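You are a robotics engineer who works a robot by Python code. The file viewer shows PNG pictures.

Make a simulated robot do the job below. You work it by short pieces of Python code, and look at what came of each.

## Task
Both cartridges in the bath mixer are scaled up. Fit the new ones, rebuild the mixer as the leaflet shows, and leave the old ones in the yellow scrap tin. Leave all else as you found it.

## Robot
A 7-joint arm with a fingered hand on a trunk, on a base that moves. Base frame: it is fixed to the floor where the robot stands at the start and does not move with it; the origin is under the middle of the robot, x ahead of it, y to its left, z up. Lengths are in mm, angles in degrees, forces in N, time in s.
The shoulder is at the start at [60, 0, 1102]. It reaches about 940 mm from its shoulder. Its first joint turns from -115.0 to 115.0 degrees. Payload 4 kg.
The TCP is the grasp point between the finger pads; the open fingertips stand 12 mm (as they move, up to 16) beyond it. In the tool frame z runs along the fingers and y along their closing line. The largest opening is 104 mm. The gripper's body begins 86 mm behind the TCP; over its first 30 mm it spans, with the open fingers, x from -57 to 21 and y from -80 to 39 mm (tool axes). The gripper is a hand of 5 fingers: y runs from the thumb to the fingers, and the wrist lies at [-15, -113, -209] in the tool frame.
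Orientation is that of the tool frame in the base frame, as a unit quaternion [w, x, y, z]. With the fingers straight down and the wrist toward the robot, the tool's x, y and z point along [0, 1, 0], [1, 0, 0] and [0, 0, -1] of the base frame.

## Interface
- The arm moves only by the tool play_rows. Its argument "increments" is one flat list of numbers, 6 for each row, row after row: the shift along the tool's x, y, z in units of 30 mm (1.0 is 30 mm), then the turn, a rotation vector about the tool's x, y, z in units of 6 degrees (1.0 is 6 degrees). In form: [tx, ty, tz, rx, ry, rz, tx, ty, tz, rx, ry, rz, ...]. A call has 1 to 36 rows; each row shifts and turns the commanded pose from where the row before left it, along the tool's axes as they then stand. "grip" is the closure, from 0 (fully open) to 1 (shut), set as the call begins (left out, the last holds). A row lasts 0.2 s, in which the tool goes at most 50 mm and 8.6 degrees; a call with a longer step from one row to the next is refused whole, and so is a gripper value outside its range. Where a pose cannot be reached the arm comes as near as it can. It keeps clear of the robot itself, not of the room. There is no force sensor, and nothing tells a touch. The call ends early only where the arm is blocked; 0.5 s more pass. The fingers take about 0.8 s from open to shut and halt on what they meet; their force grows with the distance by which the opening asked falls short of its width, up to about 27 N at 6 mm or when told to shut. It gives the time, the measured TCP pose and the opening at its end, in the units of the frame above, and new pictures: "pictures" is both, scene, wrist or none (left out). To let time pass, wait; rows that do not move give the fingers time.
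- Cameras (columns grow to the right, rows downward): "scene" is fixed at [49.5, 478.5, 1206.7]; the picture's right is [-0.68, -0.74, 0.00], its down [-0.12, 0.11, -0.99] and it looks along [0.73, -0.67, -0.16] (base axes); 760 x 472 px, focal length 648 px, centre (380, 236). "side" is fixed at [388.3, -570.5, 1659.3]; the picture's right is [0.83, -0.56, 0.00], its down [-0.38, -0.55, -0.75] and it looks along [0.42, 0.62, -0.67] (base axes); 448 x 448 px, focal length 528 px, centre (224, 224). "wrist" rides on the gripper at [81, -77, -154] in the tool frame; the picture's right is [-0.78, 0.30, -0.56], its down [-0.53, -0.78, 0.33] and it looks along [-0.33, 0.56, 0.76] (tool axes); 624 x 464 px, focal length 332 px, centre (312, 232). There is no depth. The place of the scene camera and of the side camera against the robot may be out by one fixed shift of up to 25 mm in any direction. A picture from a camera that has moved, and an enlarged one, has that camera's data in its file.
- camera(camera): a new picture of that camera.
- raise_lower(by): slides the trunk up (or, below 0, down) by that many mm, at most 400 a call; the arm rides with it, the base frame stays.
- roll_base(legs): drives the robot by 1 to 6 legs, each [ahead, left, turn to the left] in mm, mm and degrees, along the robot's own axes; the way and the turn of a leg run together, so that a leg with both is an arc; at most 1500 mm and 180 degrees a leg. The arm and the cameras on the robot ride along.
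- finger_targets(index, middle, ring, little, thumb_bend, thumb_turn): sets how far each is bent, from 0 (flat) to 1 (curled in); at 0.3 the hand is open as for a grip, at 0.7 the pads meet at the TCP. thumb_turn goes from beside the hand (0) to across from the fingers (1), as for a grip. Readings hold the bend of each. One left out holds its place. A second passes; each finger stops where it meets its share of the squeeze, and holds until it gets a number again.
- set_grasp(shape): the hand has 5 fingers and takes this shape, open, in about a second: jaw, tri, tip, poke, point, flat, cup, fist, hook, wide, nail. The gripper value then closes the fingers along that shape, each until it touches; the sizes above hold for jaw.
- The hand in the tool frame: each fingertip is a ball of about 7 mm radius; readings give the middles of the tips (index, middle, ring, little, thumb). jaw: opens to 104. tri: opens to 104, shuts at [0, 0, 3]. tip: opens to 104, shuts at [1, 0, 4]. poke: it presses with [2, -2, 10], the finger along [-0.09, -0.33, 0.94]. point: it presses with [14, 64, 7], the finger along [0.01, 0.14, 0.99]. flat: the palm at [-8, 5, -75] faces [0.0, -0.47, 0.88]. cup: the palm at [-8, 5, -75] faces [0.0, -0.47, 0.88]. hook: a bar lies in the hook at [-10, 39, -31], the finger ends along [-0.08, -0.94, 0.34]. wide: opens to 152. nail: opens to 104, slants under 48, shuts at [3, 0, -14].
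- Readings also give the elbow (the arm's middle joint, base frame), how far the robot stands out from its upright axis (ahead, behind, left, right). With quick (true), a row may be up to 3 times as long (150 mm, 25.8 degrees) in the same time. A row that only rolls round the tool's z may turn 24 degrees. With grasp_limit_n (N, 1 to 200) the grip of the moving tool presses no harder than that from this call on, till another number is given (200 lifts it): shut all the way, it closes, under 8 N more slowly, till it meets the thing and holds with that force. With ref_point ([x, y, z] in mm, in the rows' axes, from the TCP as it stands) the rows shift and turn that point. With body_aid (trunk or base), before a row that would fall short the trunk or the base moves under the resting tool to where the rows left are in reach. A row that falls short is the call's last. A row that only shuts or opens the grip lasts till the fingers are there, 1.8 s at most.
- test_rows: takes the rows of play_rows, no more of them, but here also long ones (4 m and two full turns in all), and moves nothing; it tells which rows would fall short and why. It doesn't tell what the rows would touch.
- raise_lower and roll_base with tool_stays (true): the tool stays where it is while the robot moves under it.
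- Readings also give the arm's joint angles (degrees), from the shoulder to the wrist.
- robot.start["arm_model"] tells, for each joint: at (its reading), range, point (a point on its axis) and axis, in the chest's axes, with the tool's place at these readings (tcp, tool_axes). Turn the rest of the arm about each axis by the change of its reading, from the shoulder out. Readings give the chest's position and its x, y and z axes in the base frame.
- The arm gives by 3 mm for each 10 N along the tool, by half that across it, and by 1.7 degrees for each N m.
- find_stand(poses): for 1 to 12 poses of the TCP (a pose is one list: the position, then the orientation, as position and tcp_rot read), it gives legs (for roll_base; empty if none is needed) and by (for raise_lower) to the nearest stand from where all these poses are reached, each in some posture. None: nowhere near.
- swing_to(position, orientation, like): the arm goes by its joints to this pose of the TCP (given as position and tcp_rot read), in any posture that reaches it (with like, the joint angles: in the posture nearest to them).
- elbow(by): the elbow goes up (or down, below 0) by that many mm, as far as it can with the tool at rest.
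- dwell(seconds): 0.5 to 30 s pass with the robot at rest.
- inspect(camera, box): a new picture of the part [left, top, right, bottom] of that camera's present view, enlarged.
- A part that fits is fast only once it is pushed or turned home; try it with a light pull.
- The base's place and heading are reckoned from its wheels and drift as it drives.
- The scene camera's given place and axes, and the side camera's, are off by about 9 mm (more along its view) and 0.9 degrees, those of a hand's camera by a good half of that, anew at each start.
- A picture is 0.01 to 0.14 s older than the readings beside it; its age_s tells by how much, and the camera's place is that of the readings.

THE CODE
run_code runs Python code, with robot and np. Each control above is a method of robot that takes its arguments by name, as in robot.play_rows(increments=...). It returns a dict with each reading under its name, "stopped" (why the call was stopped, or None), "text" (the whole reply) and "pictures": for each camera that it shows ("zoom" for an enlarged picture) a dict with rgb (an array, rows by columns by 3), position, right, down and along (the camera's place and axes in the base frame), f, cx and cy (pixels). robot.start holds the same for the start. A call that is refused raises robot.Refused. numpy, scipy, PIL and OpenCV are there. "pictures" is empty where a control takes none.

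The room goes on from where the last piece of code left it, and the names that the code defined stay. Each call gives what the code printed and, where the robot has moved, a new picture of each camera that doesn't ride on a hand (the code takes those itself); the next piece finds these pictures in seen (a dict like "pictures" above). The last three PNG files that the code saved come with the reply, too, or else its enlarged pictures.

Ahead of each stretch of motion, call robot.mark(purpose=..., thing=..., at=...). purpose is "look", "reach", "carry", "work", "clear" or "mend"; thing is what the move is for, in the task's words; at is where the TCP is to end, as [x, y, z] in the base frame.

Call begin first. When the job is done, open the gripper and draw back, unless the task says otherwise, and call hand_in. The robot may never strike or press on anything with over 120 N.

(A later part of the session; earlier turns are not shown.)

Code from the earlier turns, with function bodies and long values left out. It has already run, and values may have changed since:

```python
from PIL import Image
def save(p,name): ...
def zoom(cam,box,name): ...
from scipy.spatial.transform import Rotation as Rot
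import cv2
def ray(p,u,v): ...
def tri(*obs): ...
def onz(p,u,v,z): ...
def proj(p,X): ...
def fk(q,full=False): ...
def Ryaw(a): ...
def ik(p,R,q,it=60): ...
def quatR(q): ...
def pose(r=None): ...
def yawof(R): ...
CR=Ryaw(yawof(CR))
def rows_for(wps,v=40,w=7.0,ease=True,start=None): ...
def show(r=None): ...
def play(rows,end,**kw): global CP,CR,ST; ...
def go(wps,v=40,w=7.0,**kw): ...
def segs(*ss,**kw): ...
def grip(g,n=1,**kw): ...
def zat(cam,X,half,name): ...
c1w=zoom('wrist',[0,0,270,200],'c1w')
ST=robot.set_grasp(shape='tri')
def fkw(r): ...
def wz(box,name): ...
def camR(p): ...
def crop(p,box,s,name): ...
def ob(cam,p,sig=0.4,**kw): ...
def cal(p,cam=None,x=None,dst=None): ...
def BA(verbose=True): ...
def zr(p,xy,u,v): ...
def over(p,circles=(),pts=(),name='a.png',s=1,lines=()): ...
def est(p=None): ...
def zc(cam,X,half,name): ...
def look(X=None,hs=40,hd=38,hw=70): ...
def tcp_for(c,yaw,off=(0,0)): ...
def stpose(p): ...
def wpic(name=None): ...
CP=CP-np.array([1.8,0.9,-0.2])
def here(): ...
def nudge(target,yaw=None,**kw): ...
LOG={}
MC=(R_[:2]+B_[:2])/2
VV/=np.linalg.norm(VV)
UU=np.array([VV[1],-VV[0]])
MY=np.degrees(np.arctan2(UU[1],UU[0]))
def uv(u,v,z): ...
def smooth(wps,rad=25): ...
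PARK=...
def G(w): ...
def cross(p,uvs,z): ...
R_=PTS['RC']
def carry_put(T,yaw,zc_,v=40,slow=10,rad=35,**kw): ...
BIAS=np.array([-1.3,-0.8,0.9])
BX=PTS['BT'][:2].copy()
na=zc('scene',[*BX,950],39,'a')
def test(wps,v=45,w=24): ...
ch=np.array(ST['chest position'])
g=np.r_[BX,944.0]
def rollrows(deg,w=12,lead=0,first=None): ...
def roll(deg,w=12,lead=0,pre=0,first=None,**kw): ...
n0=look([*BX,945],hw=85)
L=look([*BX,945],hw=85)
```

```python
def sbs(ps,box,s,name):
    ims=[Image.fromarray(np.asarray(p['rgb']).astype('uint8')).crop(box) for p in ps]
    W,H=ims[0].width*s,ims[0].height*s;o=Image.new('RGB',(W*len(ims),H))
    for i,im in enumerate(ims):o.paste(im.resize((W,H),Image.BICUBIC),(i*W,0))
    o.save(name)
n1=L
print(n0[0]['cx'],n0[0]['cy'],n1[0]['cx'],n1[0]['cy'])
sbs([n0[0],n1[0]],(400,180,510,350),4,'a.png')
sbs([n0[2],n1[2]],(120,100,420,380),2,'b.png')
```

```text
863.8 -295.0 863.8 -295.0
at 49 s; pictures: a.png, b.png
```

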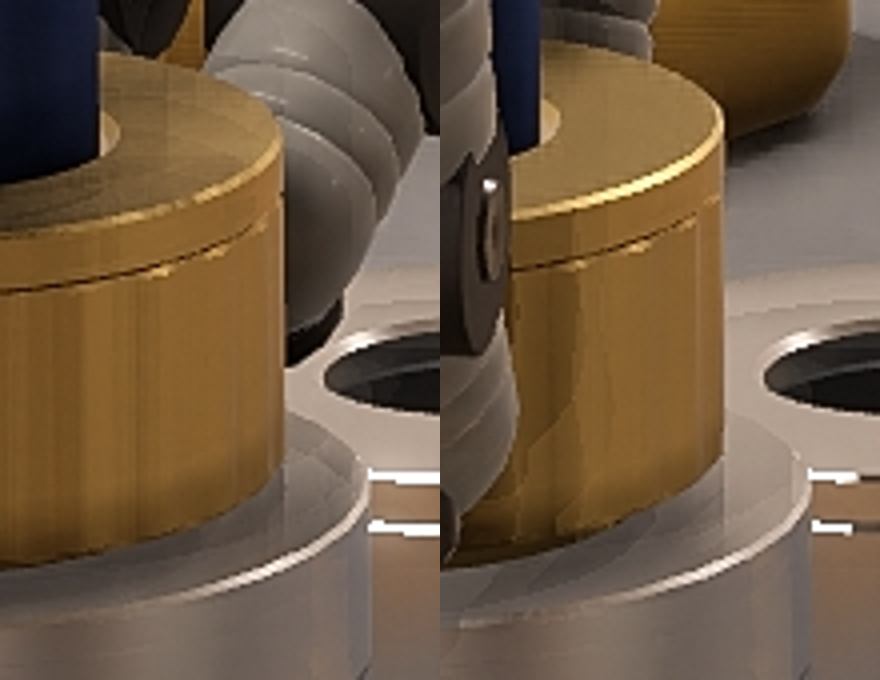

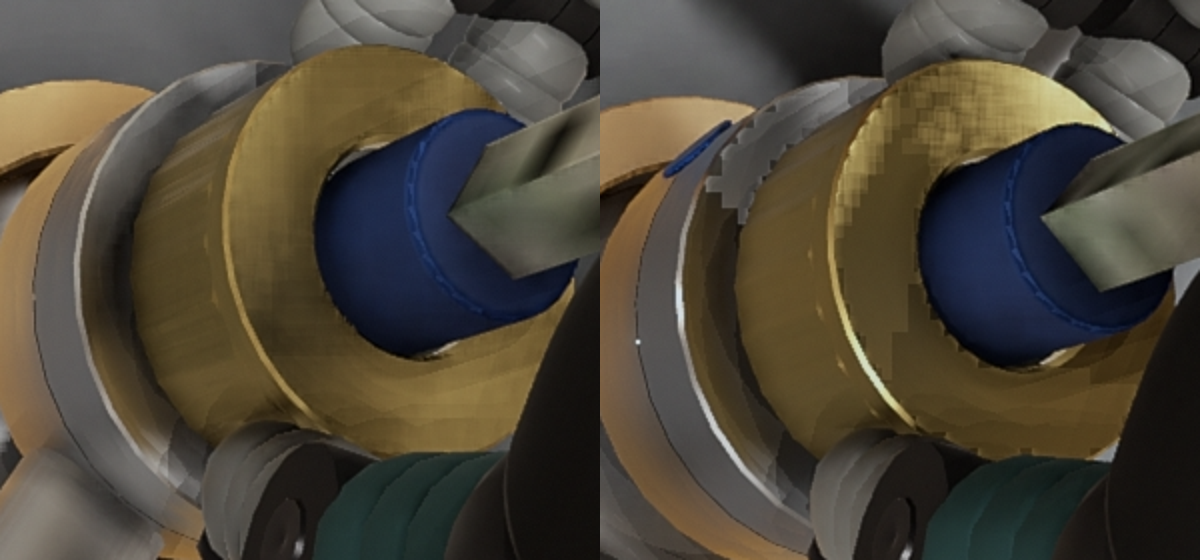

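```python
def rollto(yaw,w=12,dz=0,pre=0,first=None,tail=None,**kw):
    deg=yaw-yawof(CR);rows=[np.zeros(6)]*pre+rollrows(deg,w,0,first)
    if dz:rows.append(np.array([0,0,-dz/30,0,0,0]))
    return play(rows,(CP+[0,0,dz],Ryaw(yaw)),**kw)
def nutpic(X,name='a'):return zc('scene',[*X,945],40,name)
rollto(-90,20,pre=1,dz=1.0,grip=G(60));est()
m1=nutpic(BX)
rollto(150,14,pre=1,dz=2.5,grip=1.0,grasp_limit_n=20);est()
n2=look([*BX,945],hw=85)
sbs([n0[0],m1,n2[0]],(400,180,510,350),3,'a.png')
```

```text
t 53.5 pos [770.9 -29.2 944.9] cmd [772.6  -27.47 944.1 ] yaw -90.1/-90.0 tilt [-0.34  0.11] w 60.7 stop None
   tips [7.6, 37.3, 3.8] [-9.1, 37.5, 3.9] [0.1, -38.1, 2.0] q [-53.2, 73.1, -79.8, 83.3, 36.6, 67.6, 72.1]
  rd [-1.7  -1.73  0.8 ] fk [-0.72 -1.43  1.83] cam [-1.29 -0.74  1.21] rot [ 0.11  0.34 -0.11] [-0.02  0.11  0.03] [ 0.04  0.04 -0.05]
t 59.0 pos [771.5 -27.8 947.1] cmd [772.6  -27.47 946.6 ] yaw 150.0/150.0 tilt [-0.06  0.1 ] w 31.5 stop None
   tips [9.1, 23.3, 4.3] [-9.5, 22.2, 3.8] [-0.8, -26.2, 3.0] q [16.5, 62.6, 29.6, 50.5, -5.4, 102.4, -144.2]
  rd [-1.1  -0.33  0.5 ] fk [-0.23 -2.02 -0.26] cam [-0.67  0.85  0.2 ] rot [0.1  0.06 0.  ] [0.25 0.   0.09] [0.18 0.13 0.04]
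at 59 s; pictures: scene, side, b.png, c.png, a.png
```

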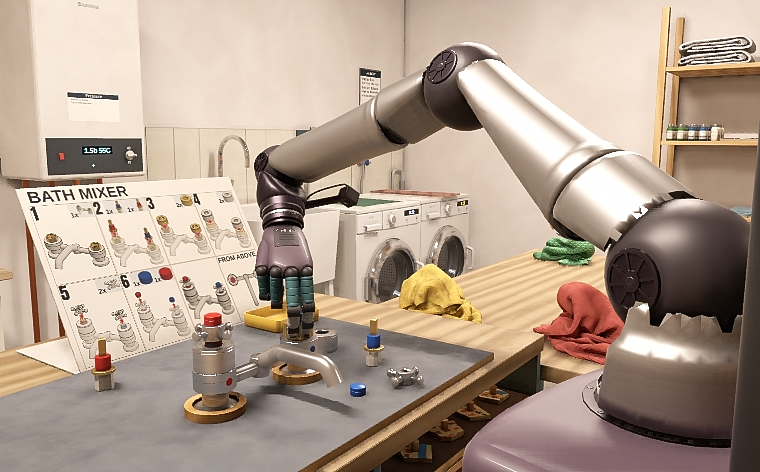

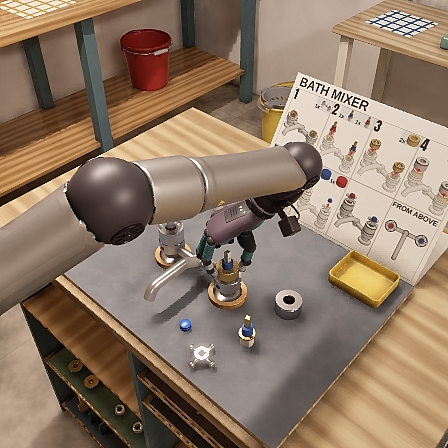

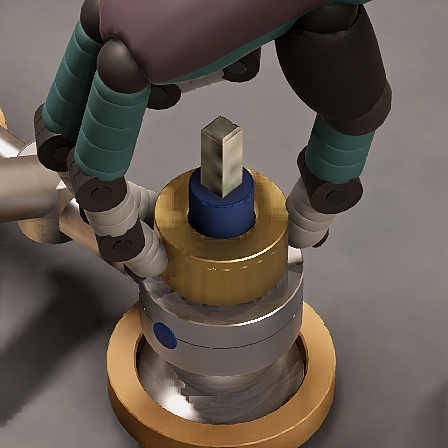

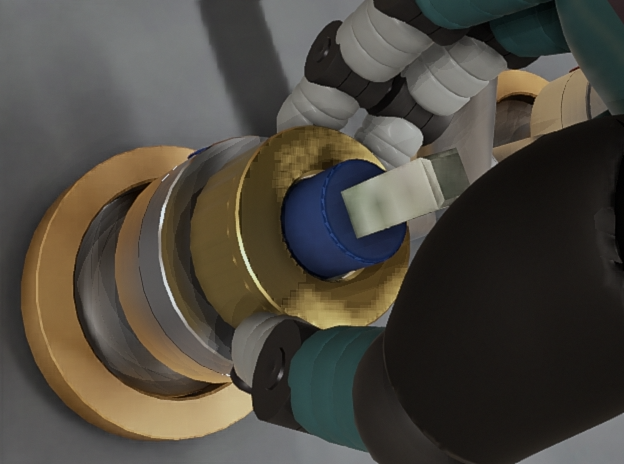

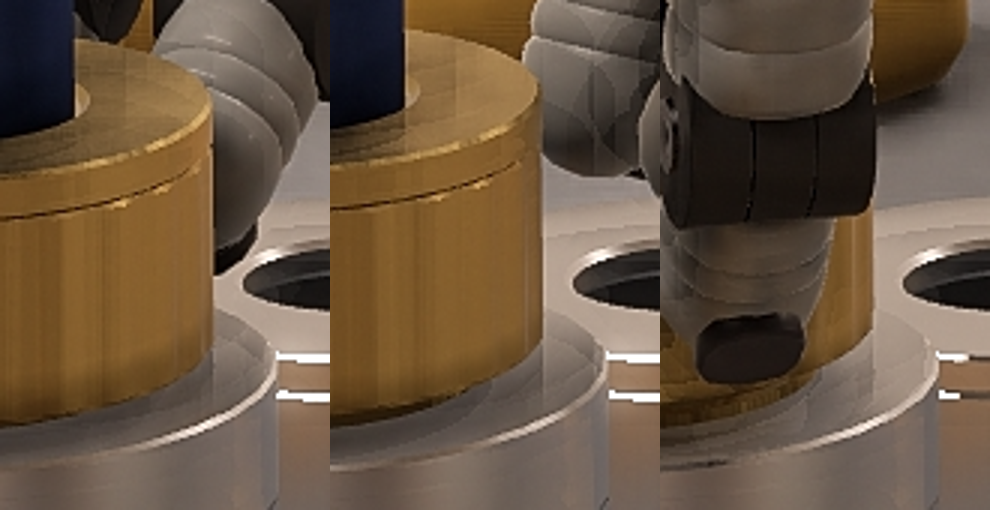

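```python
TURN={'b':430}
rollto(-90,20,pre=1,dz=-1.5,grip=G(60))
m2=nutpic(BX)
rollto(150,14,pre=1,dz=3.5,grip=1.0,grasp_limit_n=20);est();TURN['b']+=240
n3=look([*BX,945],hw=85)
sbs([n0[0],m2,n3[0]],(400,180,510,350),3,'a.png')
sbs([n1[1],n2[1],n3[1]],(130,150,310,350),2,'b.png')
```

```text
t 63.9 pos [771.3 -28.8 946.3] cmd [772.6  -27.47 945.1 ] yaw -90.1/-90.0 tilt [-0.11  0.11] w 61.0 stop None
   tips [9.3, 37.2, 3.2] [-9.3, 38.0, 3.3] [-0.2, -37.4, 3.3] q [-51.5, 66.4, -71.7, 83.5, 26.5, 64.1, 78.3]
t 69.3 pos [771.7 -28.2 947.9] cmd [772.6  -27.47 948.6 ] yaw 150.2/150.0 tilt [-0.11  0.2 ] w 30.2 stop None
   tips [9.8, 22.4, 4.8] [-10.4, 21.6, 4.0] [-0.9, -24.9, 3.0] q [19.1, 63.7, 36.3, 50.7, -10.3, 103.0, -141.5]
  rd [-0.9  -0.73 -0.7 ] fk [-1.67 -1.23 -0.67] cam [-1.35  0.69  0.26] rot [0.2  0.11 0.16] [0.24 0.12 0.11] [0.21 0.15 0.16]
at 69 s; pictures: scene, side, c.png, a.png, b.png
```

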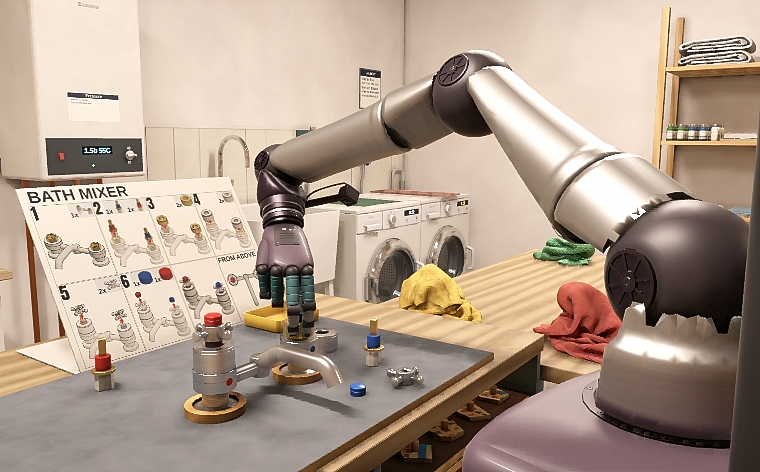

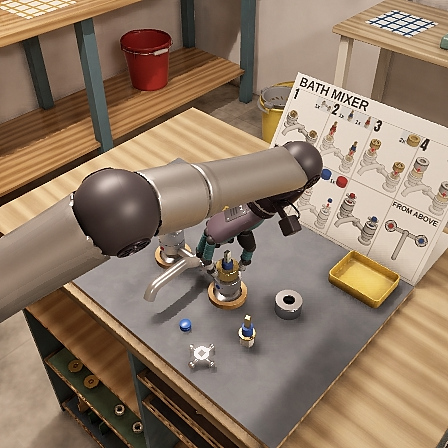

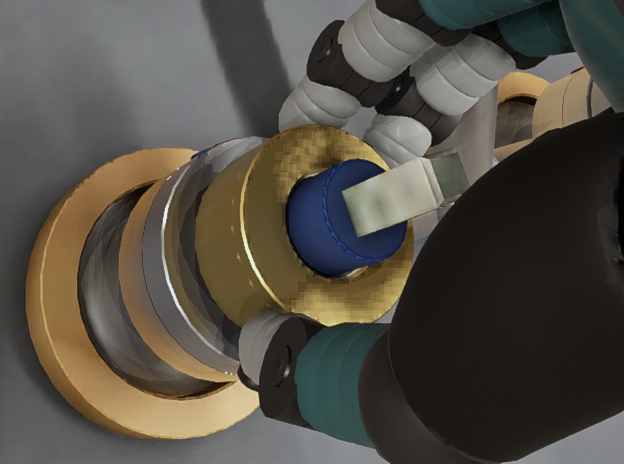

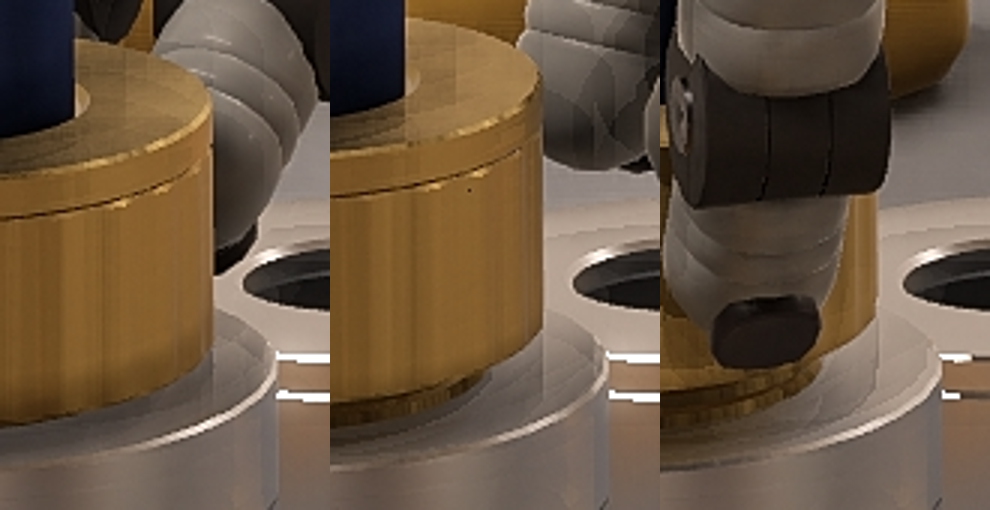

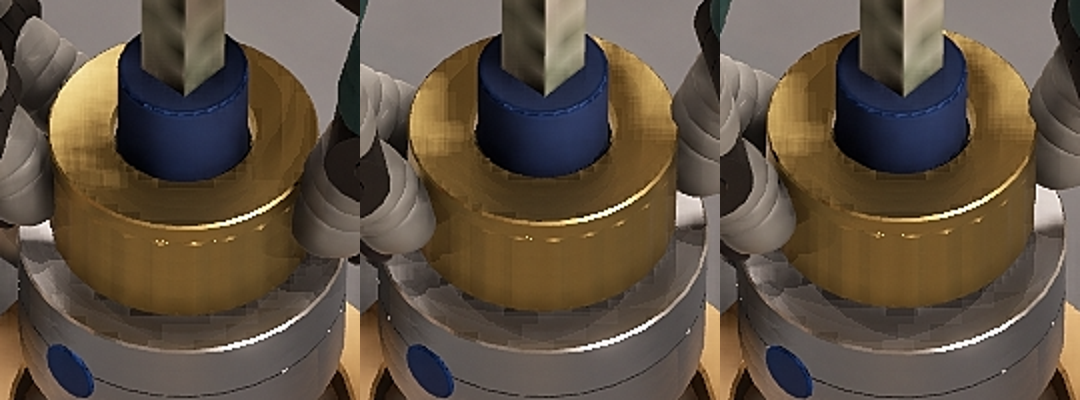

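```python
rollto(-90,20,pre=1,dz=-2.5,grip=G(60))
m3=nutpic(BX)
rollto(150,14,pre=1,dz=4,grip=1.0,grasp_limit_n=20);est();TURN['b']+=240
n4=look([*BX,945],hw=85)
sbs([n0[0],m3,n4[0]],(400,180,510,350),3,'a.png')
sbs([n2[1],n3[1],n4[1]],(130,150,310,350),2,'b.png');print(ST['chest position'],ST['trunk travel left (down, up)'])
```

```text
t 74.1 pos [771.7 -28.6 947.5] cmd [772.6  -27.47 946.1 ] yaw -90.2/-90.0 tilt [-0.   -0.11] w 60.8 stop None
   tips [8.7, 36.7, 3.0] [-8.6, 36.5, 3.9] [-0.2, -38.4, 3.6] q [-50.9, 64.5, -69.1, 83.4, 23.0, 63.3, 80.9]
t 79.6 pos [770.9 -29.6 949.2] cmd [772.6  -27.47 950.1 ] yaw 149.6/150.0 tilt [-0.17  0.3 ] w 30.7 stop None
   tips [9.1, 22.9, 3.4] [-9.1, 22.7, 4.2] [-1.2, -26.0, 2.8] q [21.1, 65.0, 41.6, 50.8, -14.0, 103.3, -139.0]
  rd [-1.7  -2.13 -0.9 ] fk [-1.44 -1.03 -1.57] cam [-1.02  1.1  -1.19] rot [ 0.3   0.17 -0.41] [ 0.35  0.18 -0.42] [ 0.32  0.2  -0.35]
[190.0, -24.6, 1100.8] [-682.0, 308.0]
at 80 s; pictures: scene, side, c.png, a.png, b.png
```

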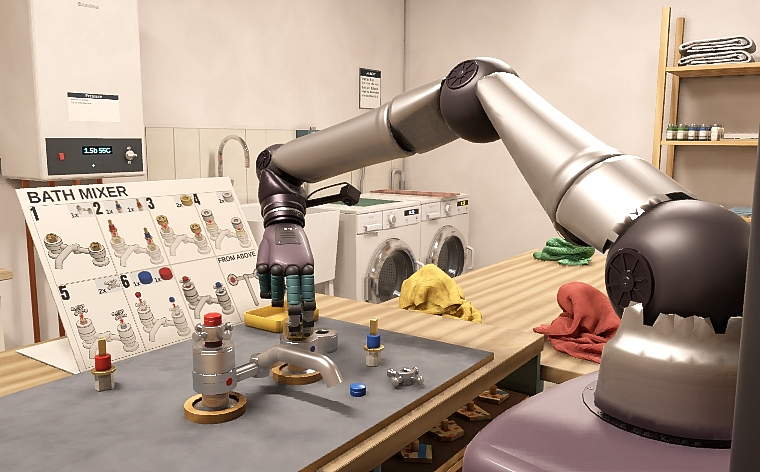

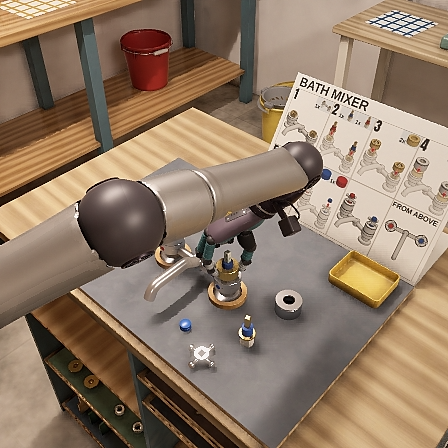

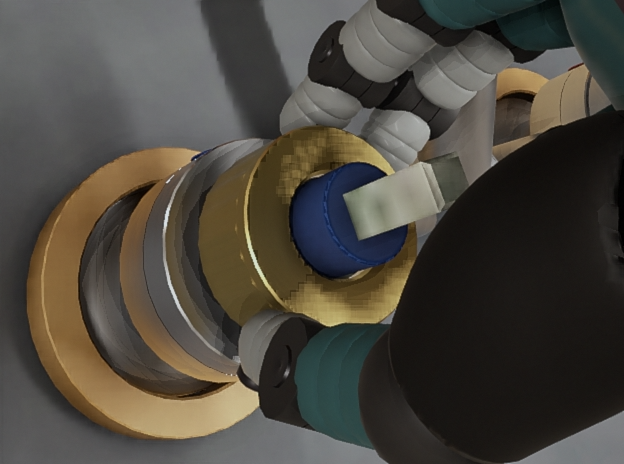

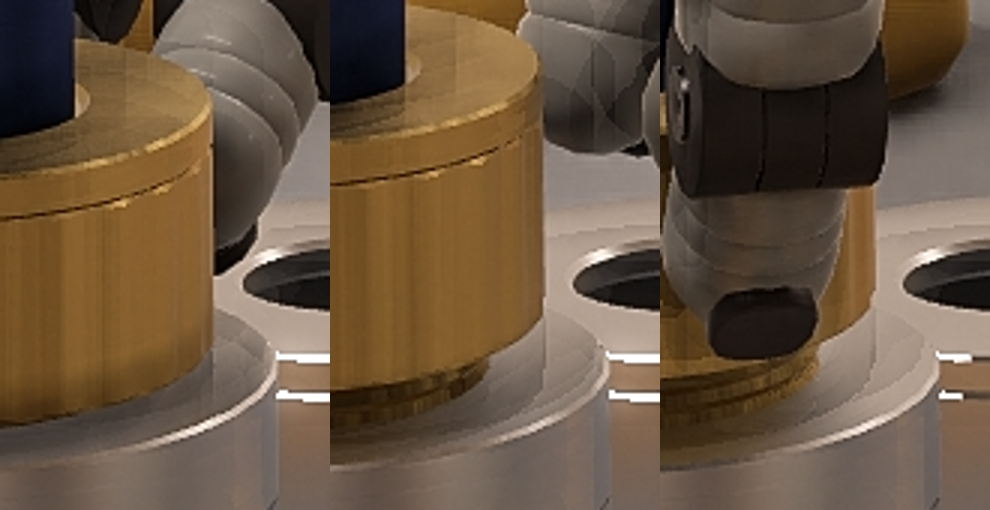

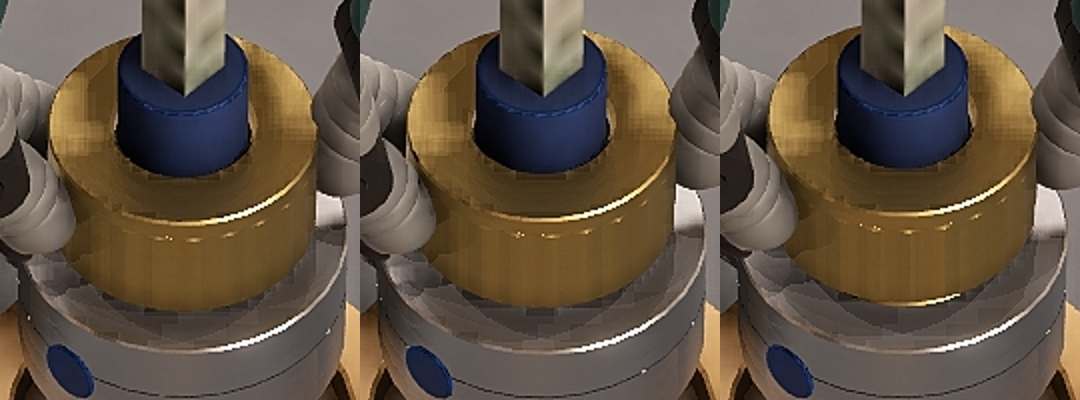

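```python
rollto(-90,20,pre=1,dz=-3.3,grip=G(60))
m4=nutpic(BX)
rollto(150,14,pre=1,dz=5.5,grip=1.0,grasp_limit_n=20);est();TURN['b']+=240
n5=look([*BX,945],hw=85)
sbs([n0[0],m4,n5[0]],(400,180,510,350),3,'a.png')
sbs([n3[1],n4[1],n5[1]],(130,150,310,350),2,'b.png')
```

```text
t 84.7 pos [771.3 -29.8 947.1] cmd [772.6  -27.47 946.8 ] yaw -90.1/-90.0 tilt [-0.23  0.  ] w 59.3 stop None
   tips [8.0, 36.7, 4.2] [-7.8, 37.0, 4.1] [-0.2, -37.9, 3.5] q [-49.5, 62.0, -65.4, 83.2, 18.8, 62.5, 83.3]
t 90.8 pos [771.9 -29.9 949.9] cmd [772.6  -27.47 952.3 ] yaw 150.3/150.0 tilt [-0.33  0.34] w 30.7 stop None
   tips [8.9, 23.6, 3.9] [-7.4, 23.1, 3.8] [-1.1, -25.6, 2.7] q [22.4, 66.5, 46.6, 50.1, -18.1, 104.7, -137.5]
  rd [-0.7  -2.43 -2.4 ] fk [-1.06 -1.57 -1.2 ] cam [-0.69  0.67 -1.15] rot [0.34 0.33 0.26] [0.33 0.25 0.27] [0.32 0.29 0.15]
at 91 s; pictures: scene, side, c.png, a.png, b.png
```

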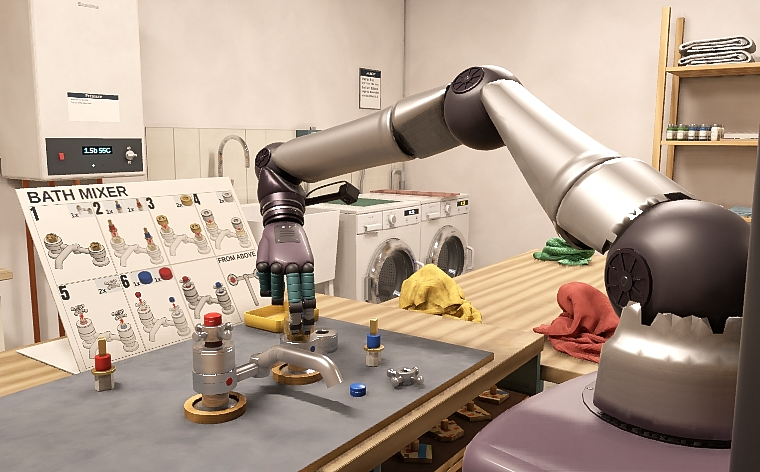

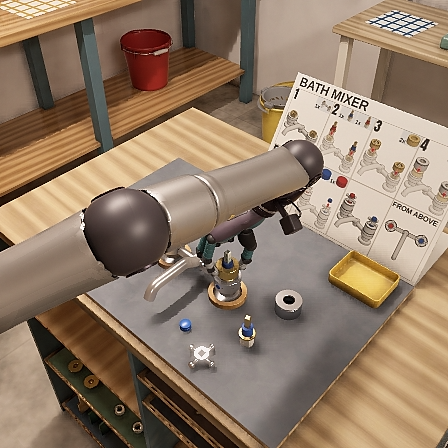

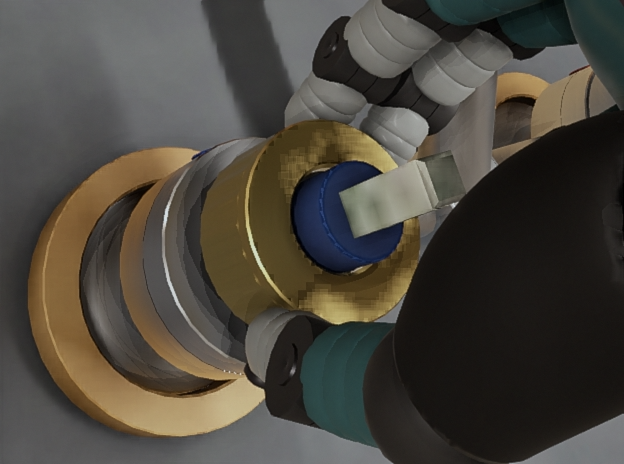

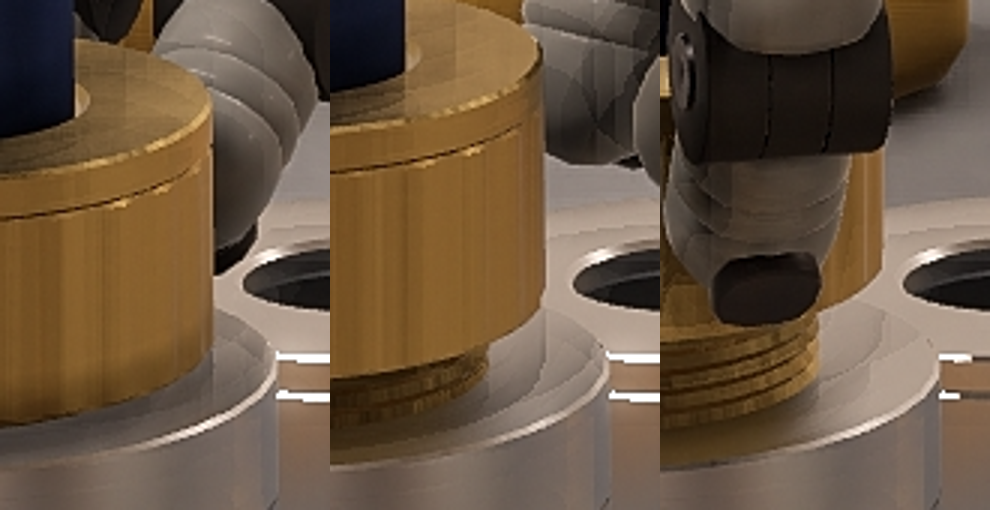

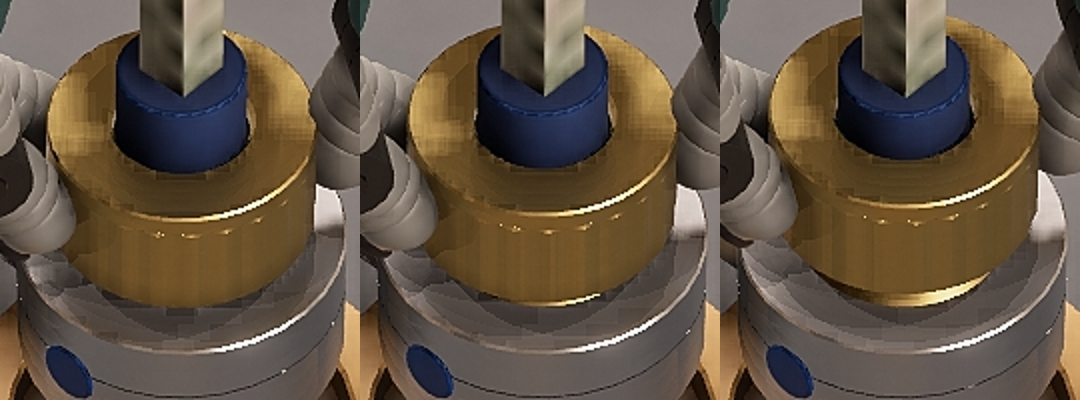

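```python
go([(CP+[0,0,16],CR)],v=5);est()
L=look([*BX,955],hw=85)
```

```text
t 92.9 pos [770.8 -30.5 969.7] cmd [772.6  -27.47 968.3 ] yaw 149.7/150.0 tilt [0. 0.] w 31.1 stop None
   tips [8.9, 23.6, 3.9] [-10.5, 22.4, 4.0] [1.1, -26.3, 3.7] q [22.6, 64.9, 46.9, 50.0, -17.4, 105.8, -136.6]
  rd [-1.8  -3.03  1.4 ] fk [-1.59 -2.24  1.  ] cam [-1.45 -0.31  0.89] rot [ 0.    0.   -0.25] [ 0.08  0.   -0.28] [ 0.1  -0.03 -0.33]
at 93 s; pictures: scene, side, a.png, b.png, c.png
```

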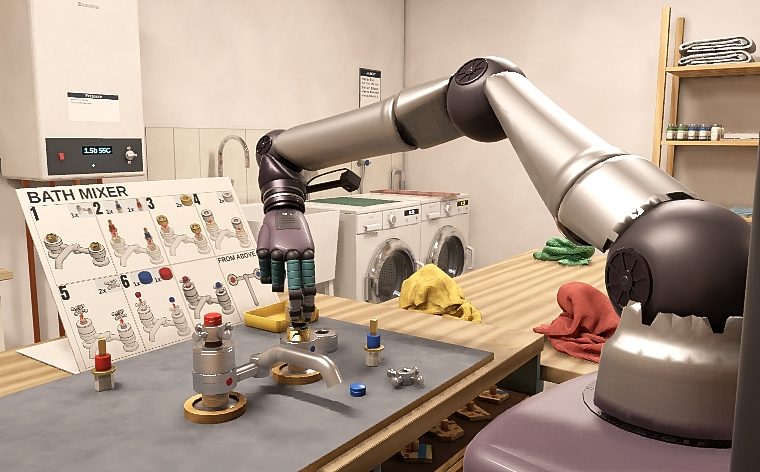

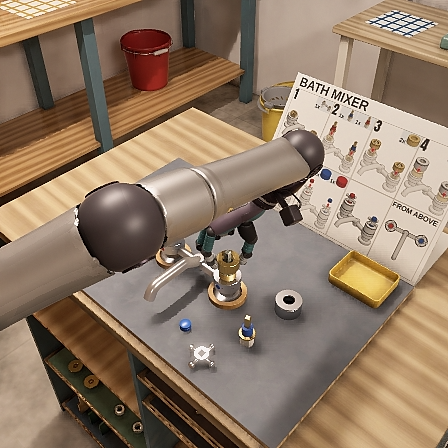

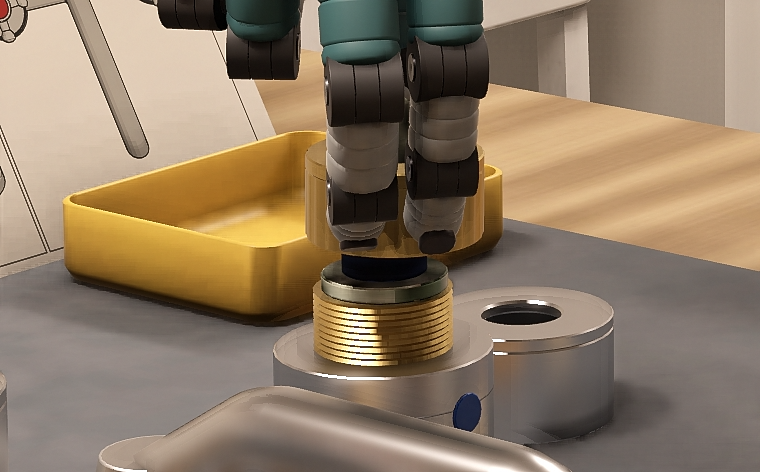

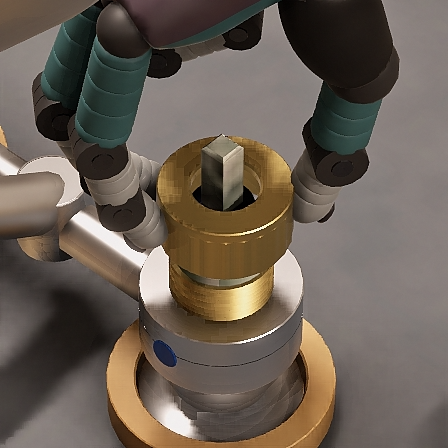

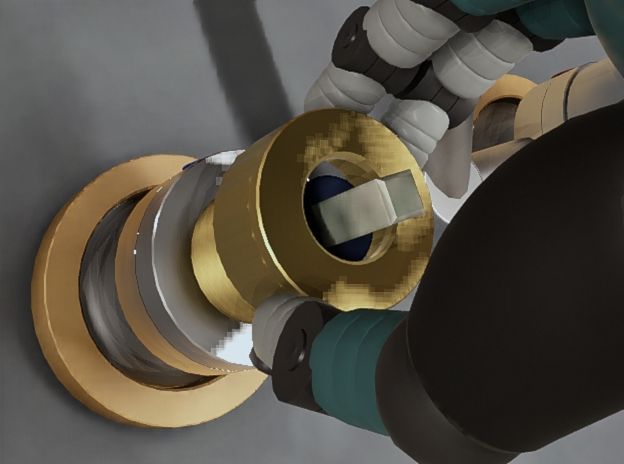

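```python
print([zr(L[0],BX,*x) for x in[(305,155),(485,152),(305,232),(485,230),(314,290),(452,287),(321,273),(447,270)]],here()[0])
LOG['bn_up']=(here(),CP.copy(),L)
T=PARK['bnut']+[0,0,13.8]-BIAS
robot.mark(purpose='carry',thing='blue side nut',at=list(T))
segs(([(np.r_[CP[:2],1014],150)],15),([(np.r_[CP[:2]+[10,-2],1022],142),(np.r_[T[:2],1005],70),(T+[0,0,10],55)],40,8.4),([(T,55)],5));est()
L=look(CP-[0,0,5],hw=85);LOG['bn_put']=(here(),CP.copy(),L)
```

```text
[(np.float64(975.4), 17.3), (np.float64(975.1), -24.8), (np.float64(956.7), 17.5), (np.float64(956.2), -24.7), (np.float64(942.6), 15.6), (np.float64(942.3), -16.8), (np.float64(946.6), 13.9), (np.float64(946.5), -15.7)] [770.99 -29.33 969.4 ]
t 97.7 pos [904.3 -51.3 886.3] cmd [905.37 -48.7  885.6 ] yaw 54.6/55.0 tilt [ 0.07 -0.14] w 30.8 stop None
   tips [8.9, 23.6, 3.9] [-10.5, 22.4, 4.0] [0.2, -25.7, 2.9] q [28.3, 67.0, 36.7, 56.8, 1.7, 47.3, -72.1]
  rd [-1.07 -2.6   0.7 ] fk [-0.66 -1.49  1.07] cam [ 1.07 -1.61  1.31] rot [-0.14 -0.07 -0.38] [-0.11 -0.05 -0.22] [ 0.02 -0.06 -0.24]
at 98 s; pictures: scene, side, a.png, b.png, c.png
```

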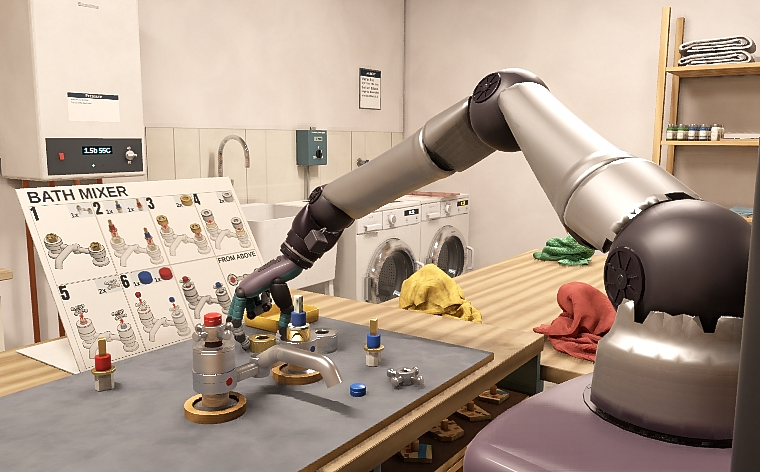

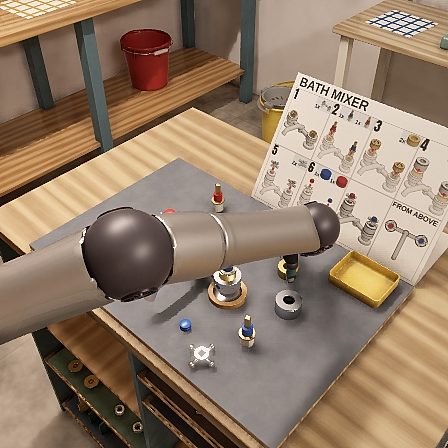

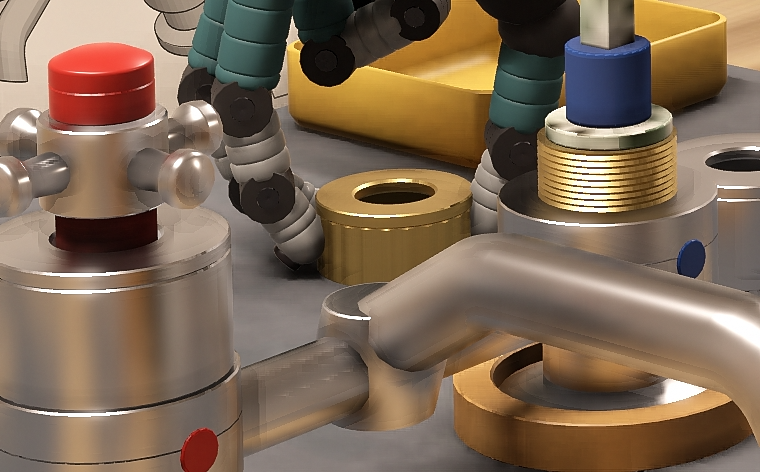

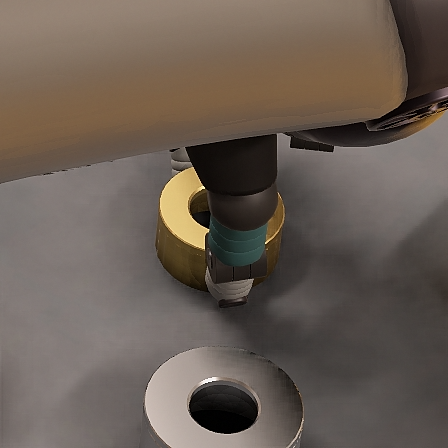

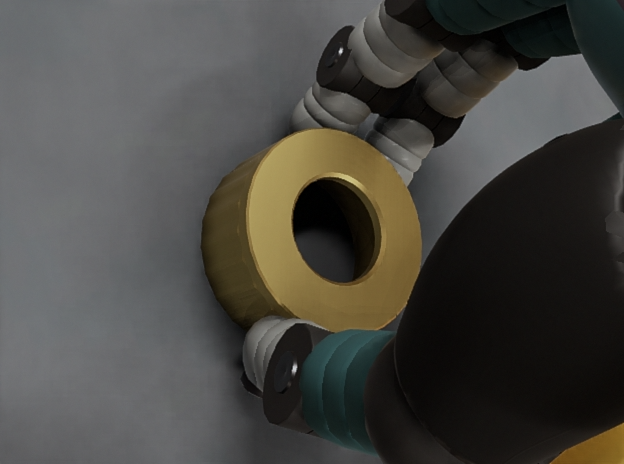

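```python
robot.mark(purpose='clear',thing='blue side nut',at=list(CP+[0,0,40]))
grip(G(54))
LOG['bn_free']=(here(),CP.copy(),look(CP-[0,0,5],hw=85))
BIAS=np.array([-1.1,-1.2,0.7])
g=tcp_for([*BX,959.5],13,(0,0.5))
robot.mark(purpose='reach',thing='old blue cartridge',at=list(g))
segs((smooth([(CP+[0,0,35],55),(np.r_[CP[:2],1012],45),(np.r_[g[:2],1014]-BIAS,13),(g-BIAS+[0,0,20],13)],45),42,8.4),([(g-BIAS,13)],12));est()
L=look([*BX,955],hw=80)
```

```text
t 99.4 pos [904.2 -50.4 883.9] cmd [905.37 -48.7  885.6 ] yaw 54.7/55.0 tilt [0. 0.] w 54.8 stop None
   tips [9.6, 34.1, 3.7] [-8.6, 35.2, 5.0] [0.0, -36.8, 2.7] q [28.3, 67.1, 36.7, 56.8, 1.7, 47.2, -72.1]
t 102.3 pos [770.  -28.4 958.3] cmd [771.91 -27.18 958.8 ] yaw 12.8/13.0 tilt [-0.41  0.04] w 54.6 stop None
   tips [9.6, 34.1, 3.7] [-8.6, 35.2, 5.0] [-0.5, -35.0, 3.3] q [23.0, 29.7, 21.5, 105.7, 7.8, 11.5, -27.4]
  rd [-1.91 -1.22 -0.5 ] fk [-3.11 -0.29 -0.79] cam [-3.01 -1.73  0.08] rot [ 0.03  0.41 -0.25] [-0.01  0.27 -0.18] [-0.05  0.36 -0.17]
at 102 s; pictures: scene, side, a.png, b.png, c.png
```

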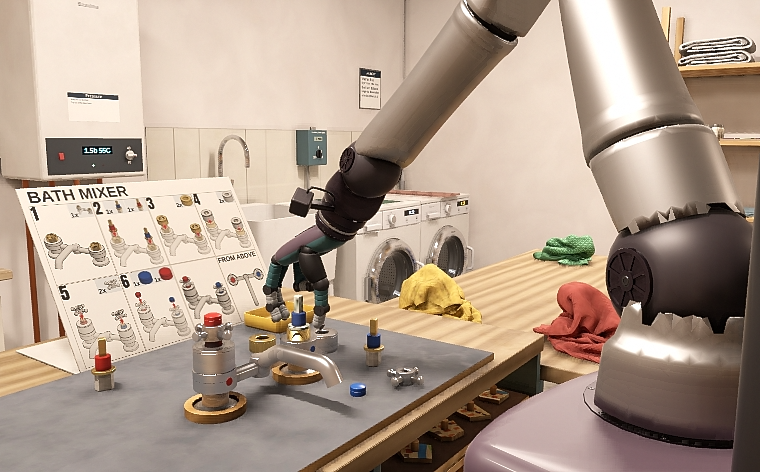

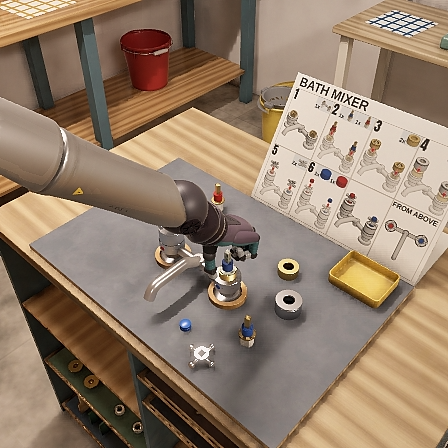

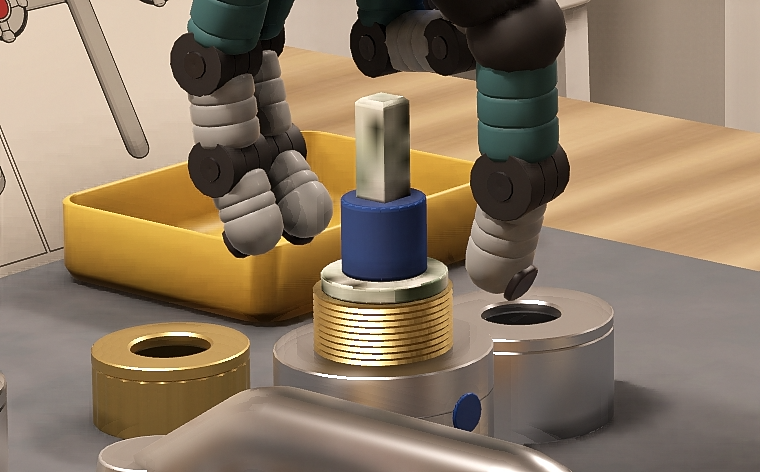

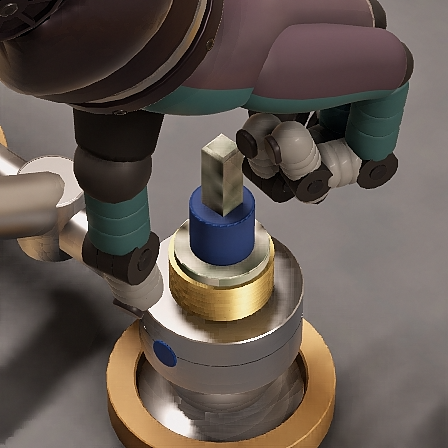

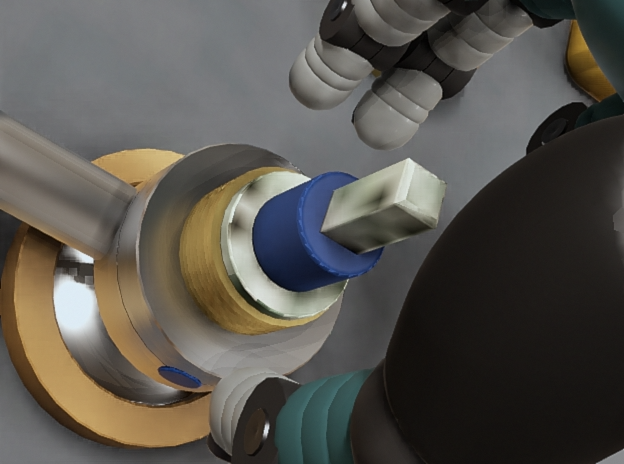

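```python
LOG['bold_pre']=(here(),CP.copy(),L)
go([(CP+[1.3,0,0.8],CR)],grip=G(30))
grip(1.0,grasp_limit_n=10);est()
LOG['bold_grip']=(here(),CP.copy(),look([*BX,955],hw=80))
robot.mark(purpose='work',thing='old blue cartridge',at=list(CP+[0,0,40]))
go([(CP+[0,0,40],CR)],v=8);est()
L=look([*BX,965],hw=90);LOG['bold_up']=(here(),CP.copy(),L)
```

```text
t 103.0 pos [771.4 -28.8 958.4] cmd [773.21 -27.18 959.6 ] yaw 12.8/13.0 tilt [-0.41  0.04] w 33.6 stop None
   tips [8.6, 23.4, 4.8] [-8.9, 23.1, 3.6] [-0.5, -24.5, 2.1] q [22.9, 29.7, 21.3, 105.3, 7.7, 11.8, -27.3]
t 104.5 pos [771.1 -28.9 958.3] cmd [773.21 -27.18 959.6 ] yaw 12.8/13.0 tilt [-0.41  0.04] w 15.2 stop None
   tips [9.3, 13.5, 3.4] [-8.9, 14.4, 3.5] [-0.1, -15.4, 4.0] q [22.9, 29.7, 21.3, 105.3, 7.7, 11.8, -27.3]
  rd [-2.11 -1.72 -1.3 ] fk [-2.57 -1.62  0.06] cam [-3.   -1.89 -0.26] rot [ 0.03  0.41 -0.25] [-0.1   0.21 -0.26] [-0.15  0.27 -0.29]
t 106.2 pos [ 770.6  -27.4 1000.8] cmd [773.21 -27.18 999.6 ] yaw 12.8/13.0 tilt [-0.41  0.04] w 14.9 stop None
   tips [9.3, 13.5, 3.4] [-8.1, 14.3, 3.4] [1.2, -14.4, 2.9] q [22.8, 25.0, 21.2, 103.4, 8.1, 18.2, -26.0]
  rd [-2.61 -0.22  1.2 ] fk [-2.3  -0.21  1.49] cam [-1.65 -1.11  0.9 ] rot [ 0.03  0.41 -0.25] [-0.05  0.31 -0.14] [-0.12  0.26 -0.17]
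at 106 s; pictures: scene, side, a.png, b.png, c.png
```

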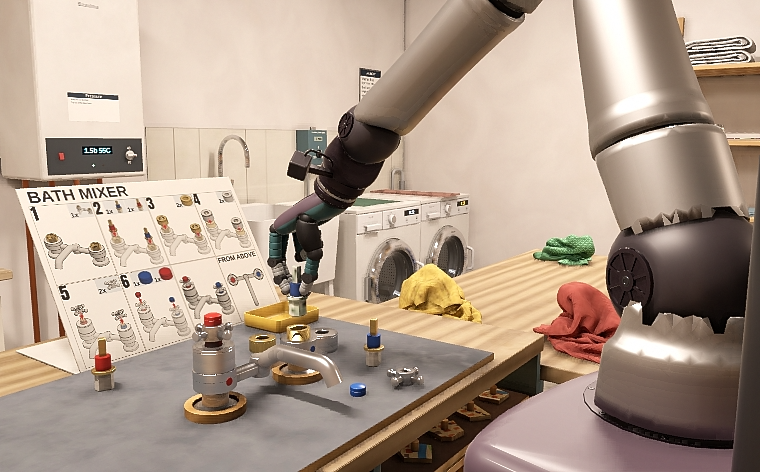

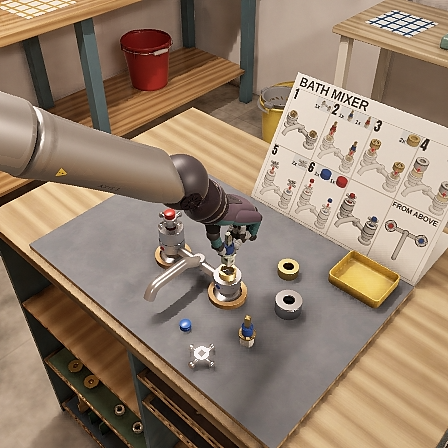

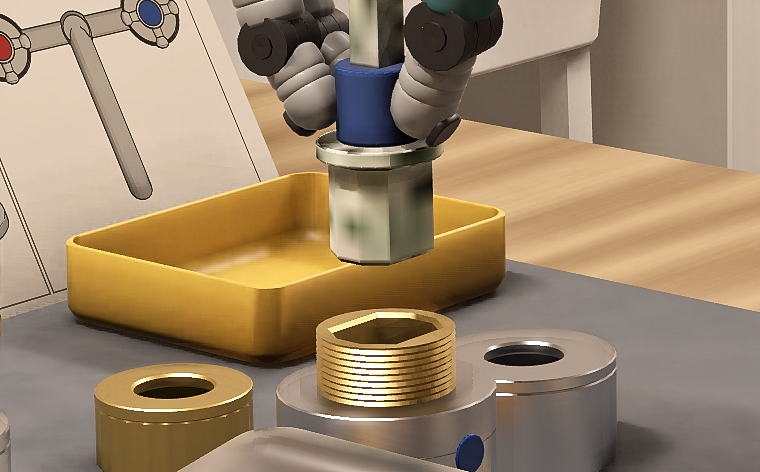

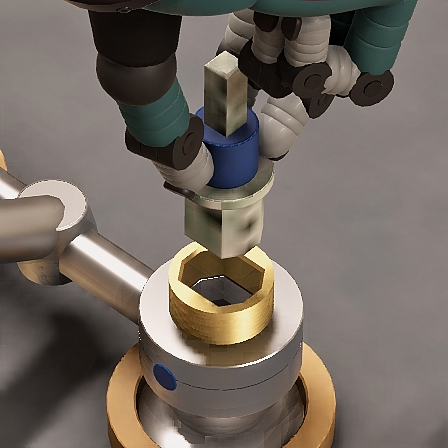

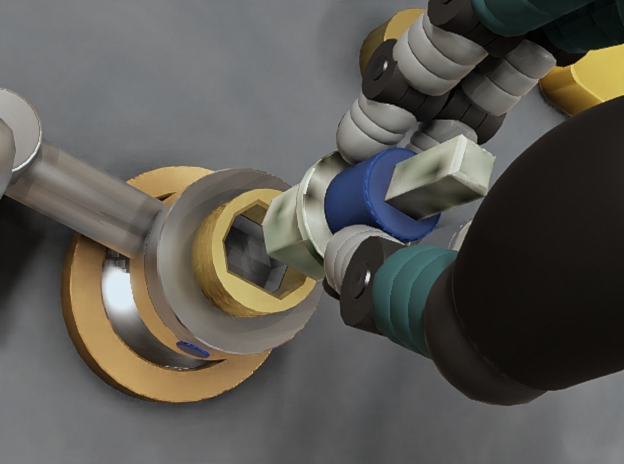

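```python
def rect(p,c,z,half=22,s=10,yaw=0):
    """top view on plane z: up = +x turned by yaw, left = +y"""
    cc=cal(p);n=int(2*half*s);j,i=np.meshgrid(np.arange(n),np.arange(n))
    a=(n/2-i-.5)/s;b=(n/2-j-.5)/s;cy_,sy_=np.cos(np.radians(yaw)),np.sin(np.radians(yaw))
    X=np.stack([c[0]+a*cy_-b*sy_,c[1]+a*sy_+b*cy_,np.full(a.shape,z)],-1)-cc['position']
    zz=X@cc['along'];u=cc['cx']+cc['f']*(X@cc['right'])/zz-.5;v=cc['cy']+cc['f']*(X@cc['down'])/zz-.5
    im=cv2.remap(np.asarray(p['rgb']).astype('uint8'),u.astype('f4'),v.astype('f4'),cv2.INTER_CUBIC)
    return im
def rects(items,name,half=22,s=10,yaw=None,rings=()):
    ims=[]
    for p,c,z in items:
        im=rect(p,c,z,half,s,MY if yaw is None else yaw);n=im.shape[0]
        for k in range(-int(half//5)*5,int(half)+1,5):
            x=int(n/2+k*s);im[x,:8]=255;im[:8,x]=255
        im[n//2,n//2-6:n//2+6]=(255,0,255);im[n//2-6:n//2+6,n//2]=(255,0,255)
        for r in rings:
            for a in np.linspace(0,2*np.pi,48,endpoint=False):cv2.circle(im,(int(n/2+r*s*np.cos(a)),int(n/2+r*s*np.sin(a))),1,(0,255,0),-1)
        ims.append(im)
    Image.fromarray(np.hstack(ims)).save(name)
sw=zc('wrist',[*BX,950],39,'b')
rects([(sw,BX,942.7),(L[1],BX,942.7),(L[0],BX,942.7)],'a.png',rings=[16.2])
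```

```text
at 106 s; pictures: b.png, a.png
```

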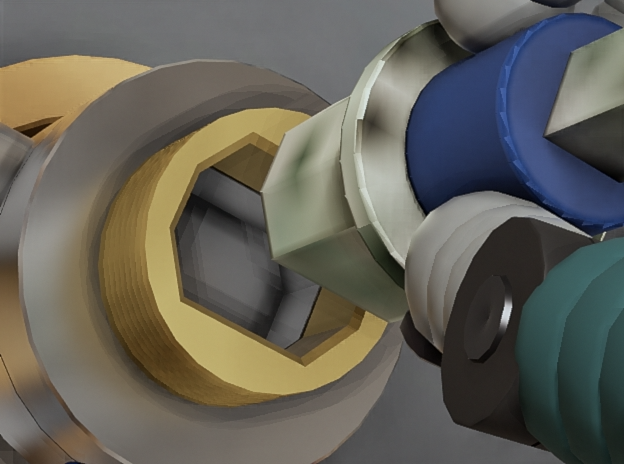

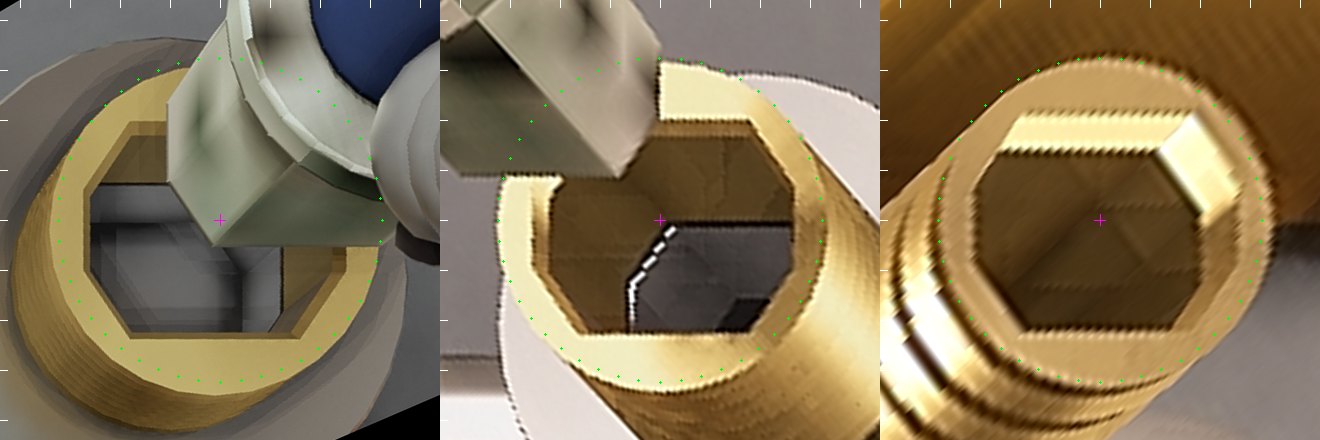

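```python
def touv(X):d=np.array(X[:2])-MC;return np.array([d@UU,d@VV,*X[2:]])
td=zc('side',[1010,-140,890],45,'a');ts=LOG['bold_up'][2][0]
cw=cal(c1w)
rects([(td,[1010,-140],895),(c1w,[1010,-140],895)],'b.png',half=80,s=3.5)
print(touv([1010,-140]))
for a,b in[((67,243),(484,69)),((270,288),(450,147)),((506,212),(582,213)),((303,173),(605,147))]:
    X,e=tri((cal(ts),*a),(cw,*b));print(X,touv(X),e)
```

```text
Traceback (most recent call last):
  File "code42", line 5, in <module>
    rects([(td,[1010,-140],895),(c1w,[1010,-140],895)],'b.png',half=80,s=3.5)
    ~~~~~^^^^^^^^^^^^^^^^^^^^^^^^^^^^^^^^^^^^^^^^^^^^^^^^^^^^^^^^^^^^^^^^^^^^
  File "code41", line 15, in rects
    x=int(n/2+k*s);im[x,:8]=255;im[:8,x]=255
                   ~~^^^^^^
IndexError: index 560 is out of bounds for axis 0 with size 560
at 106 s; pictures: a.png
```

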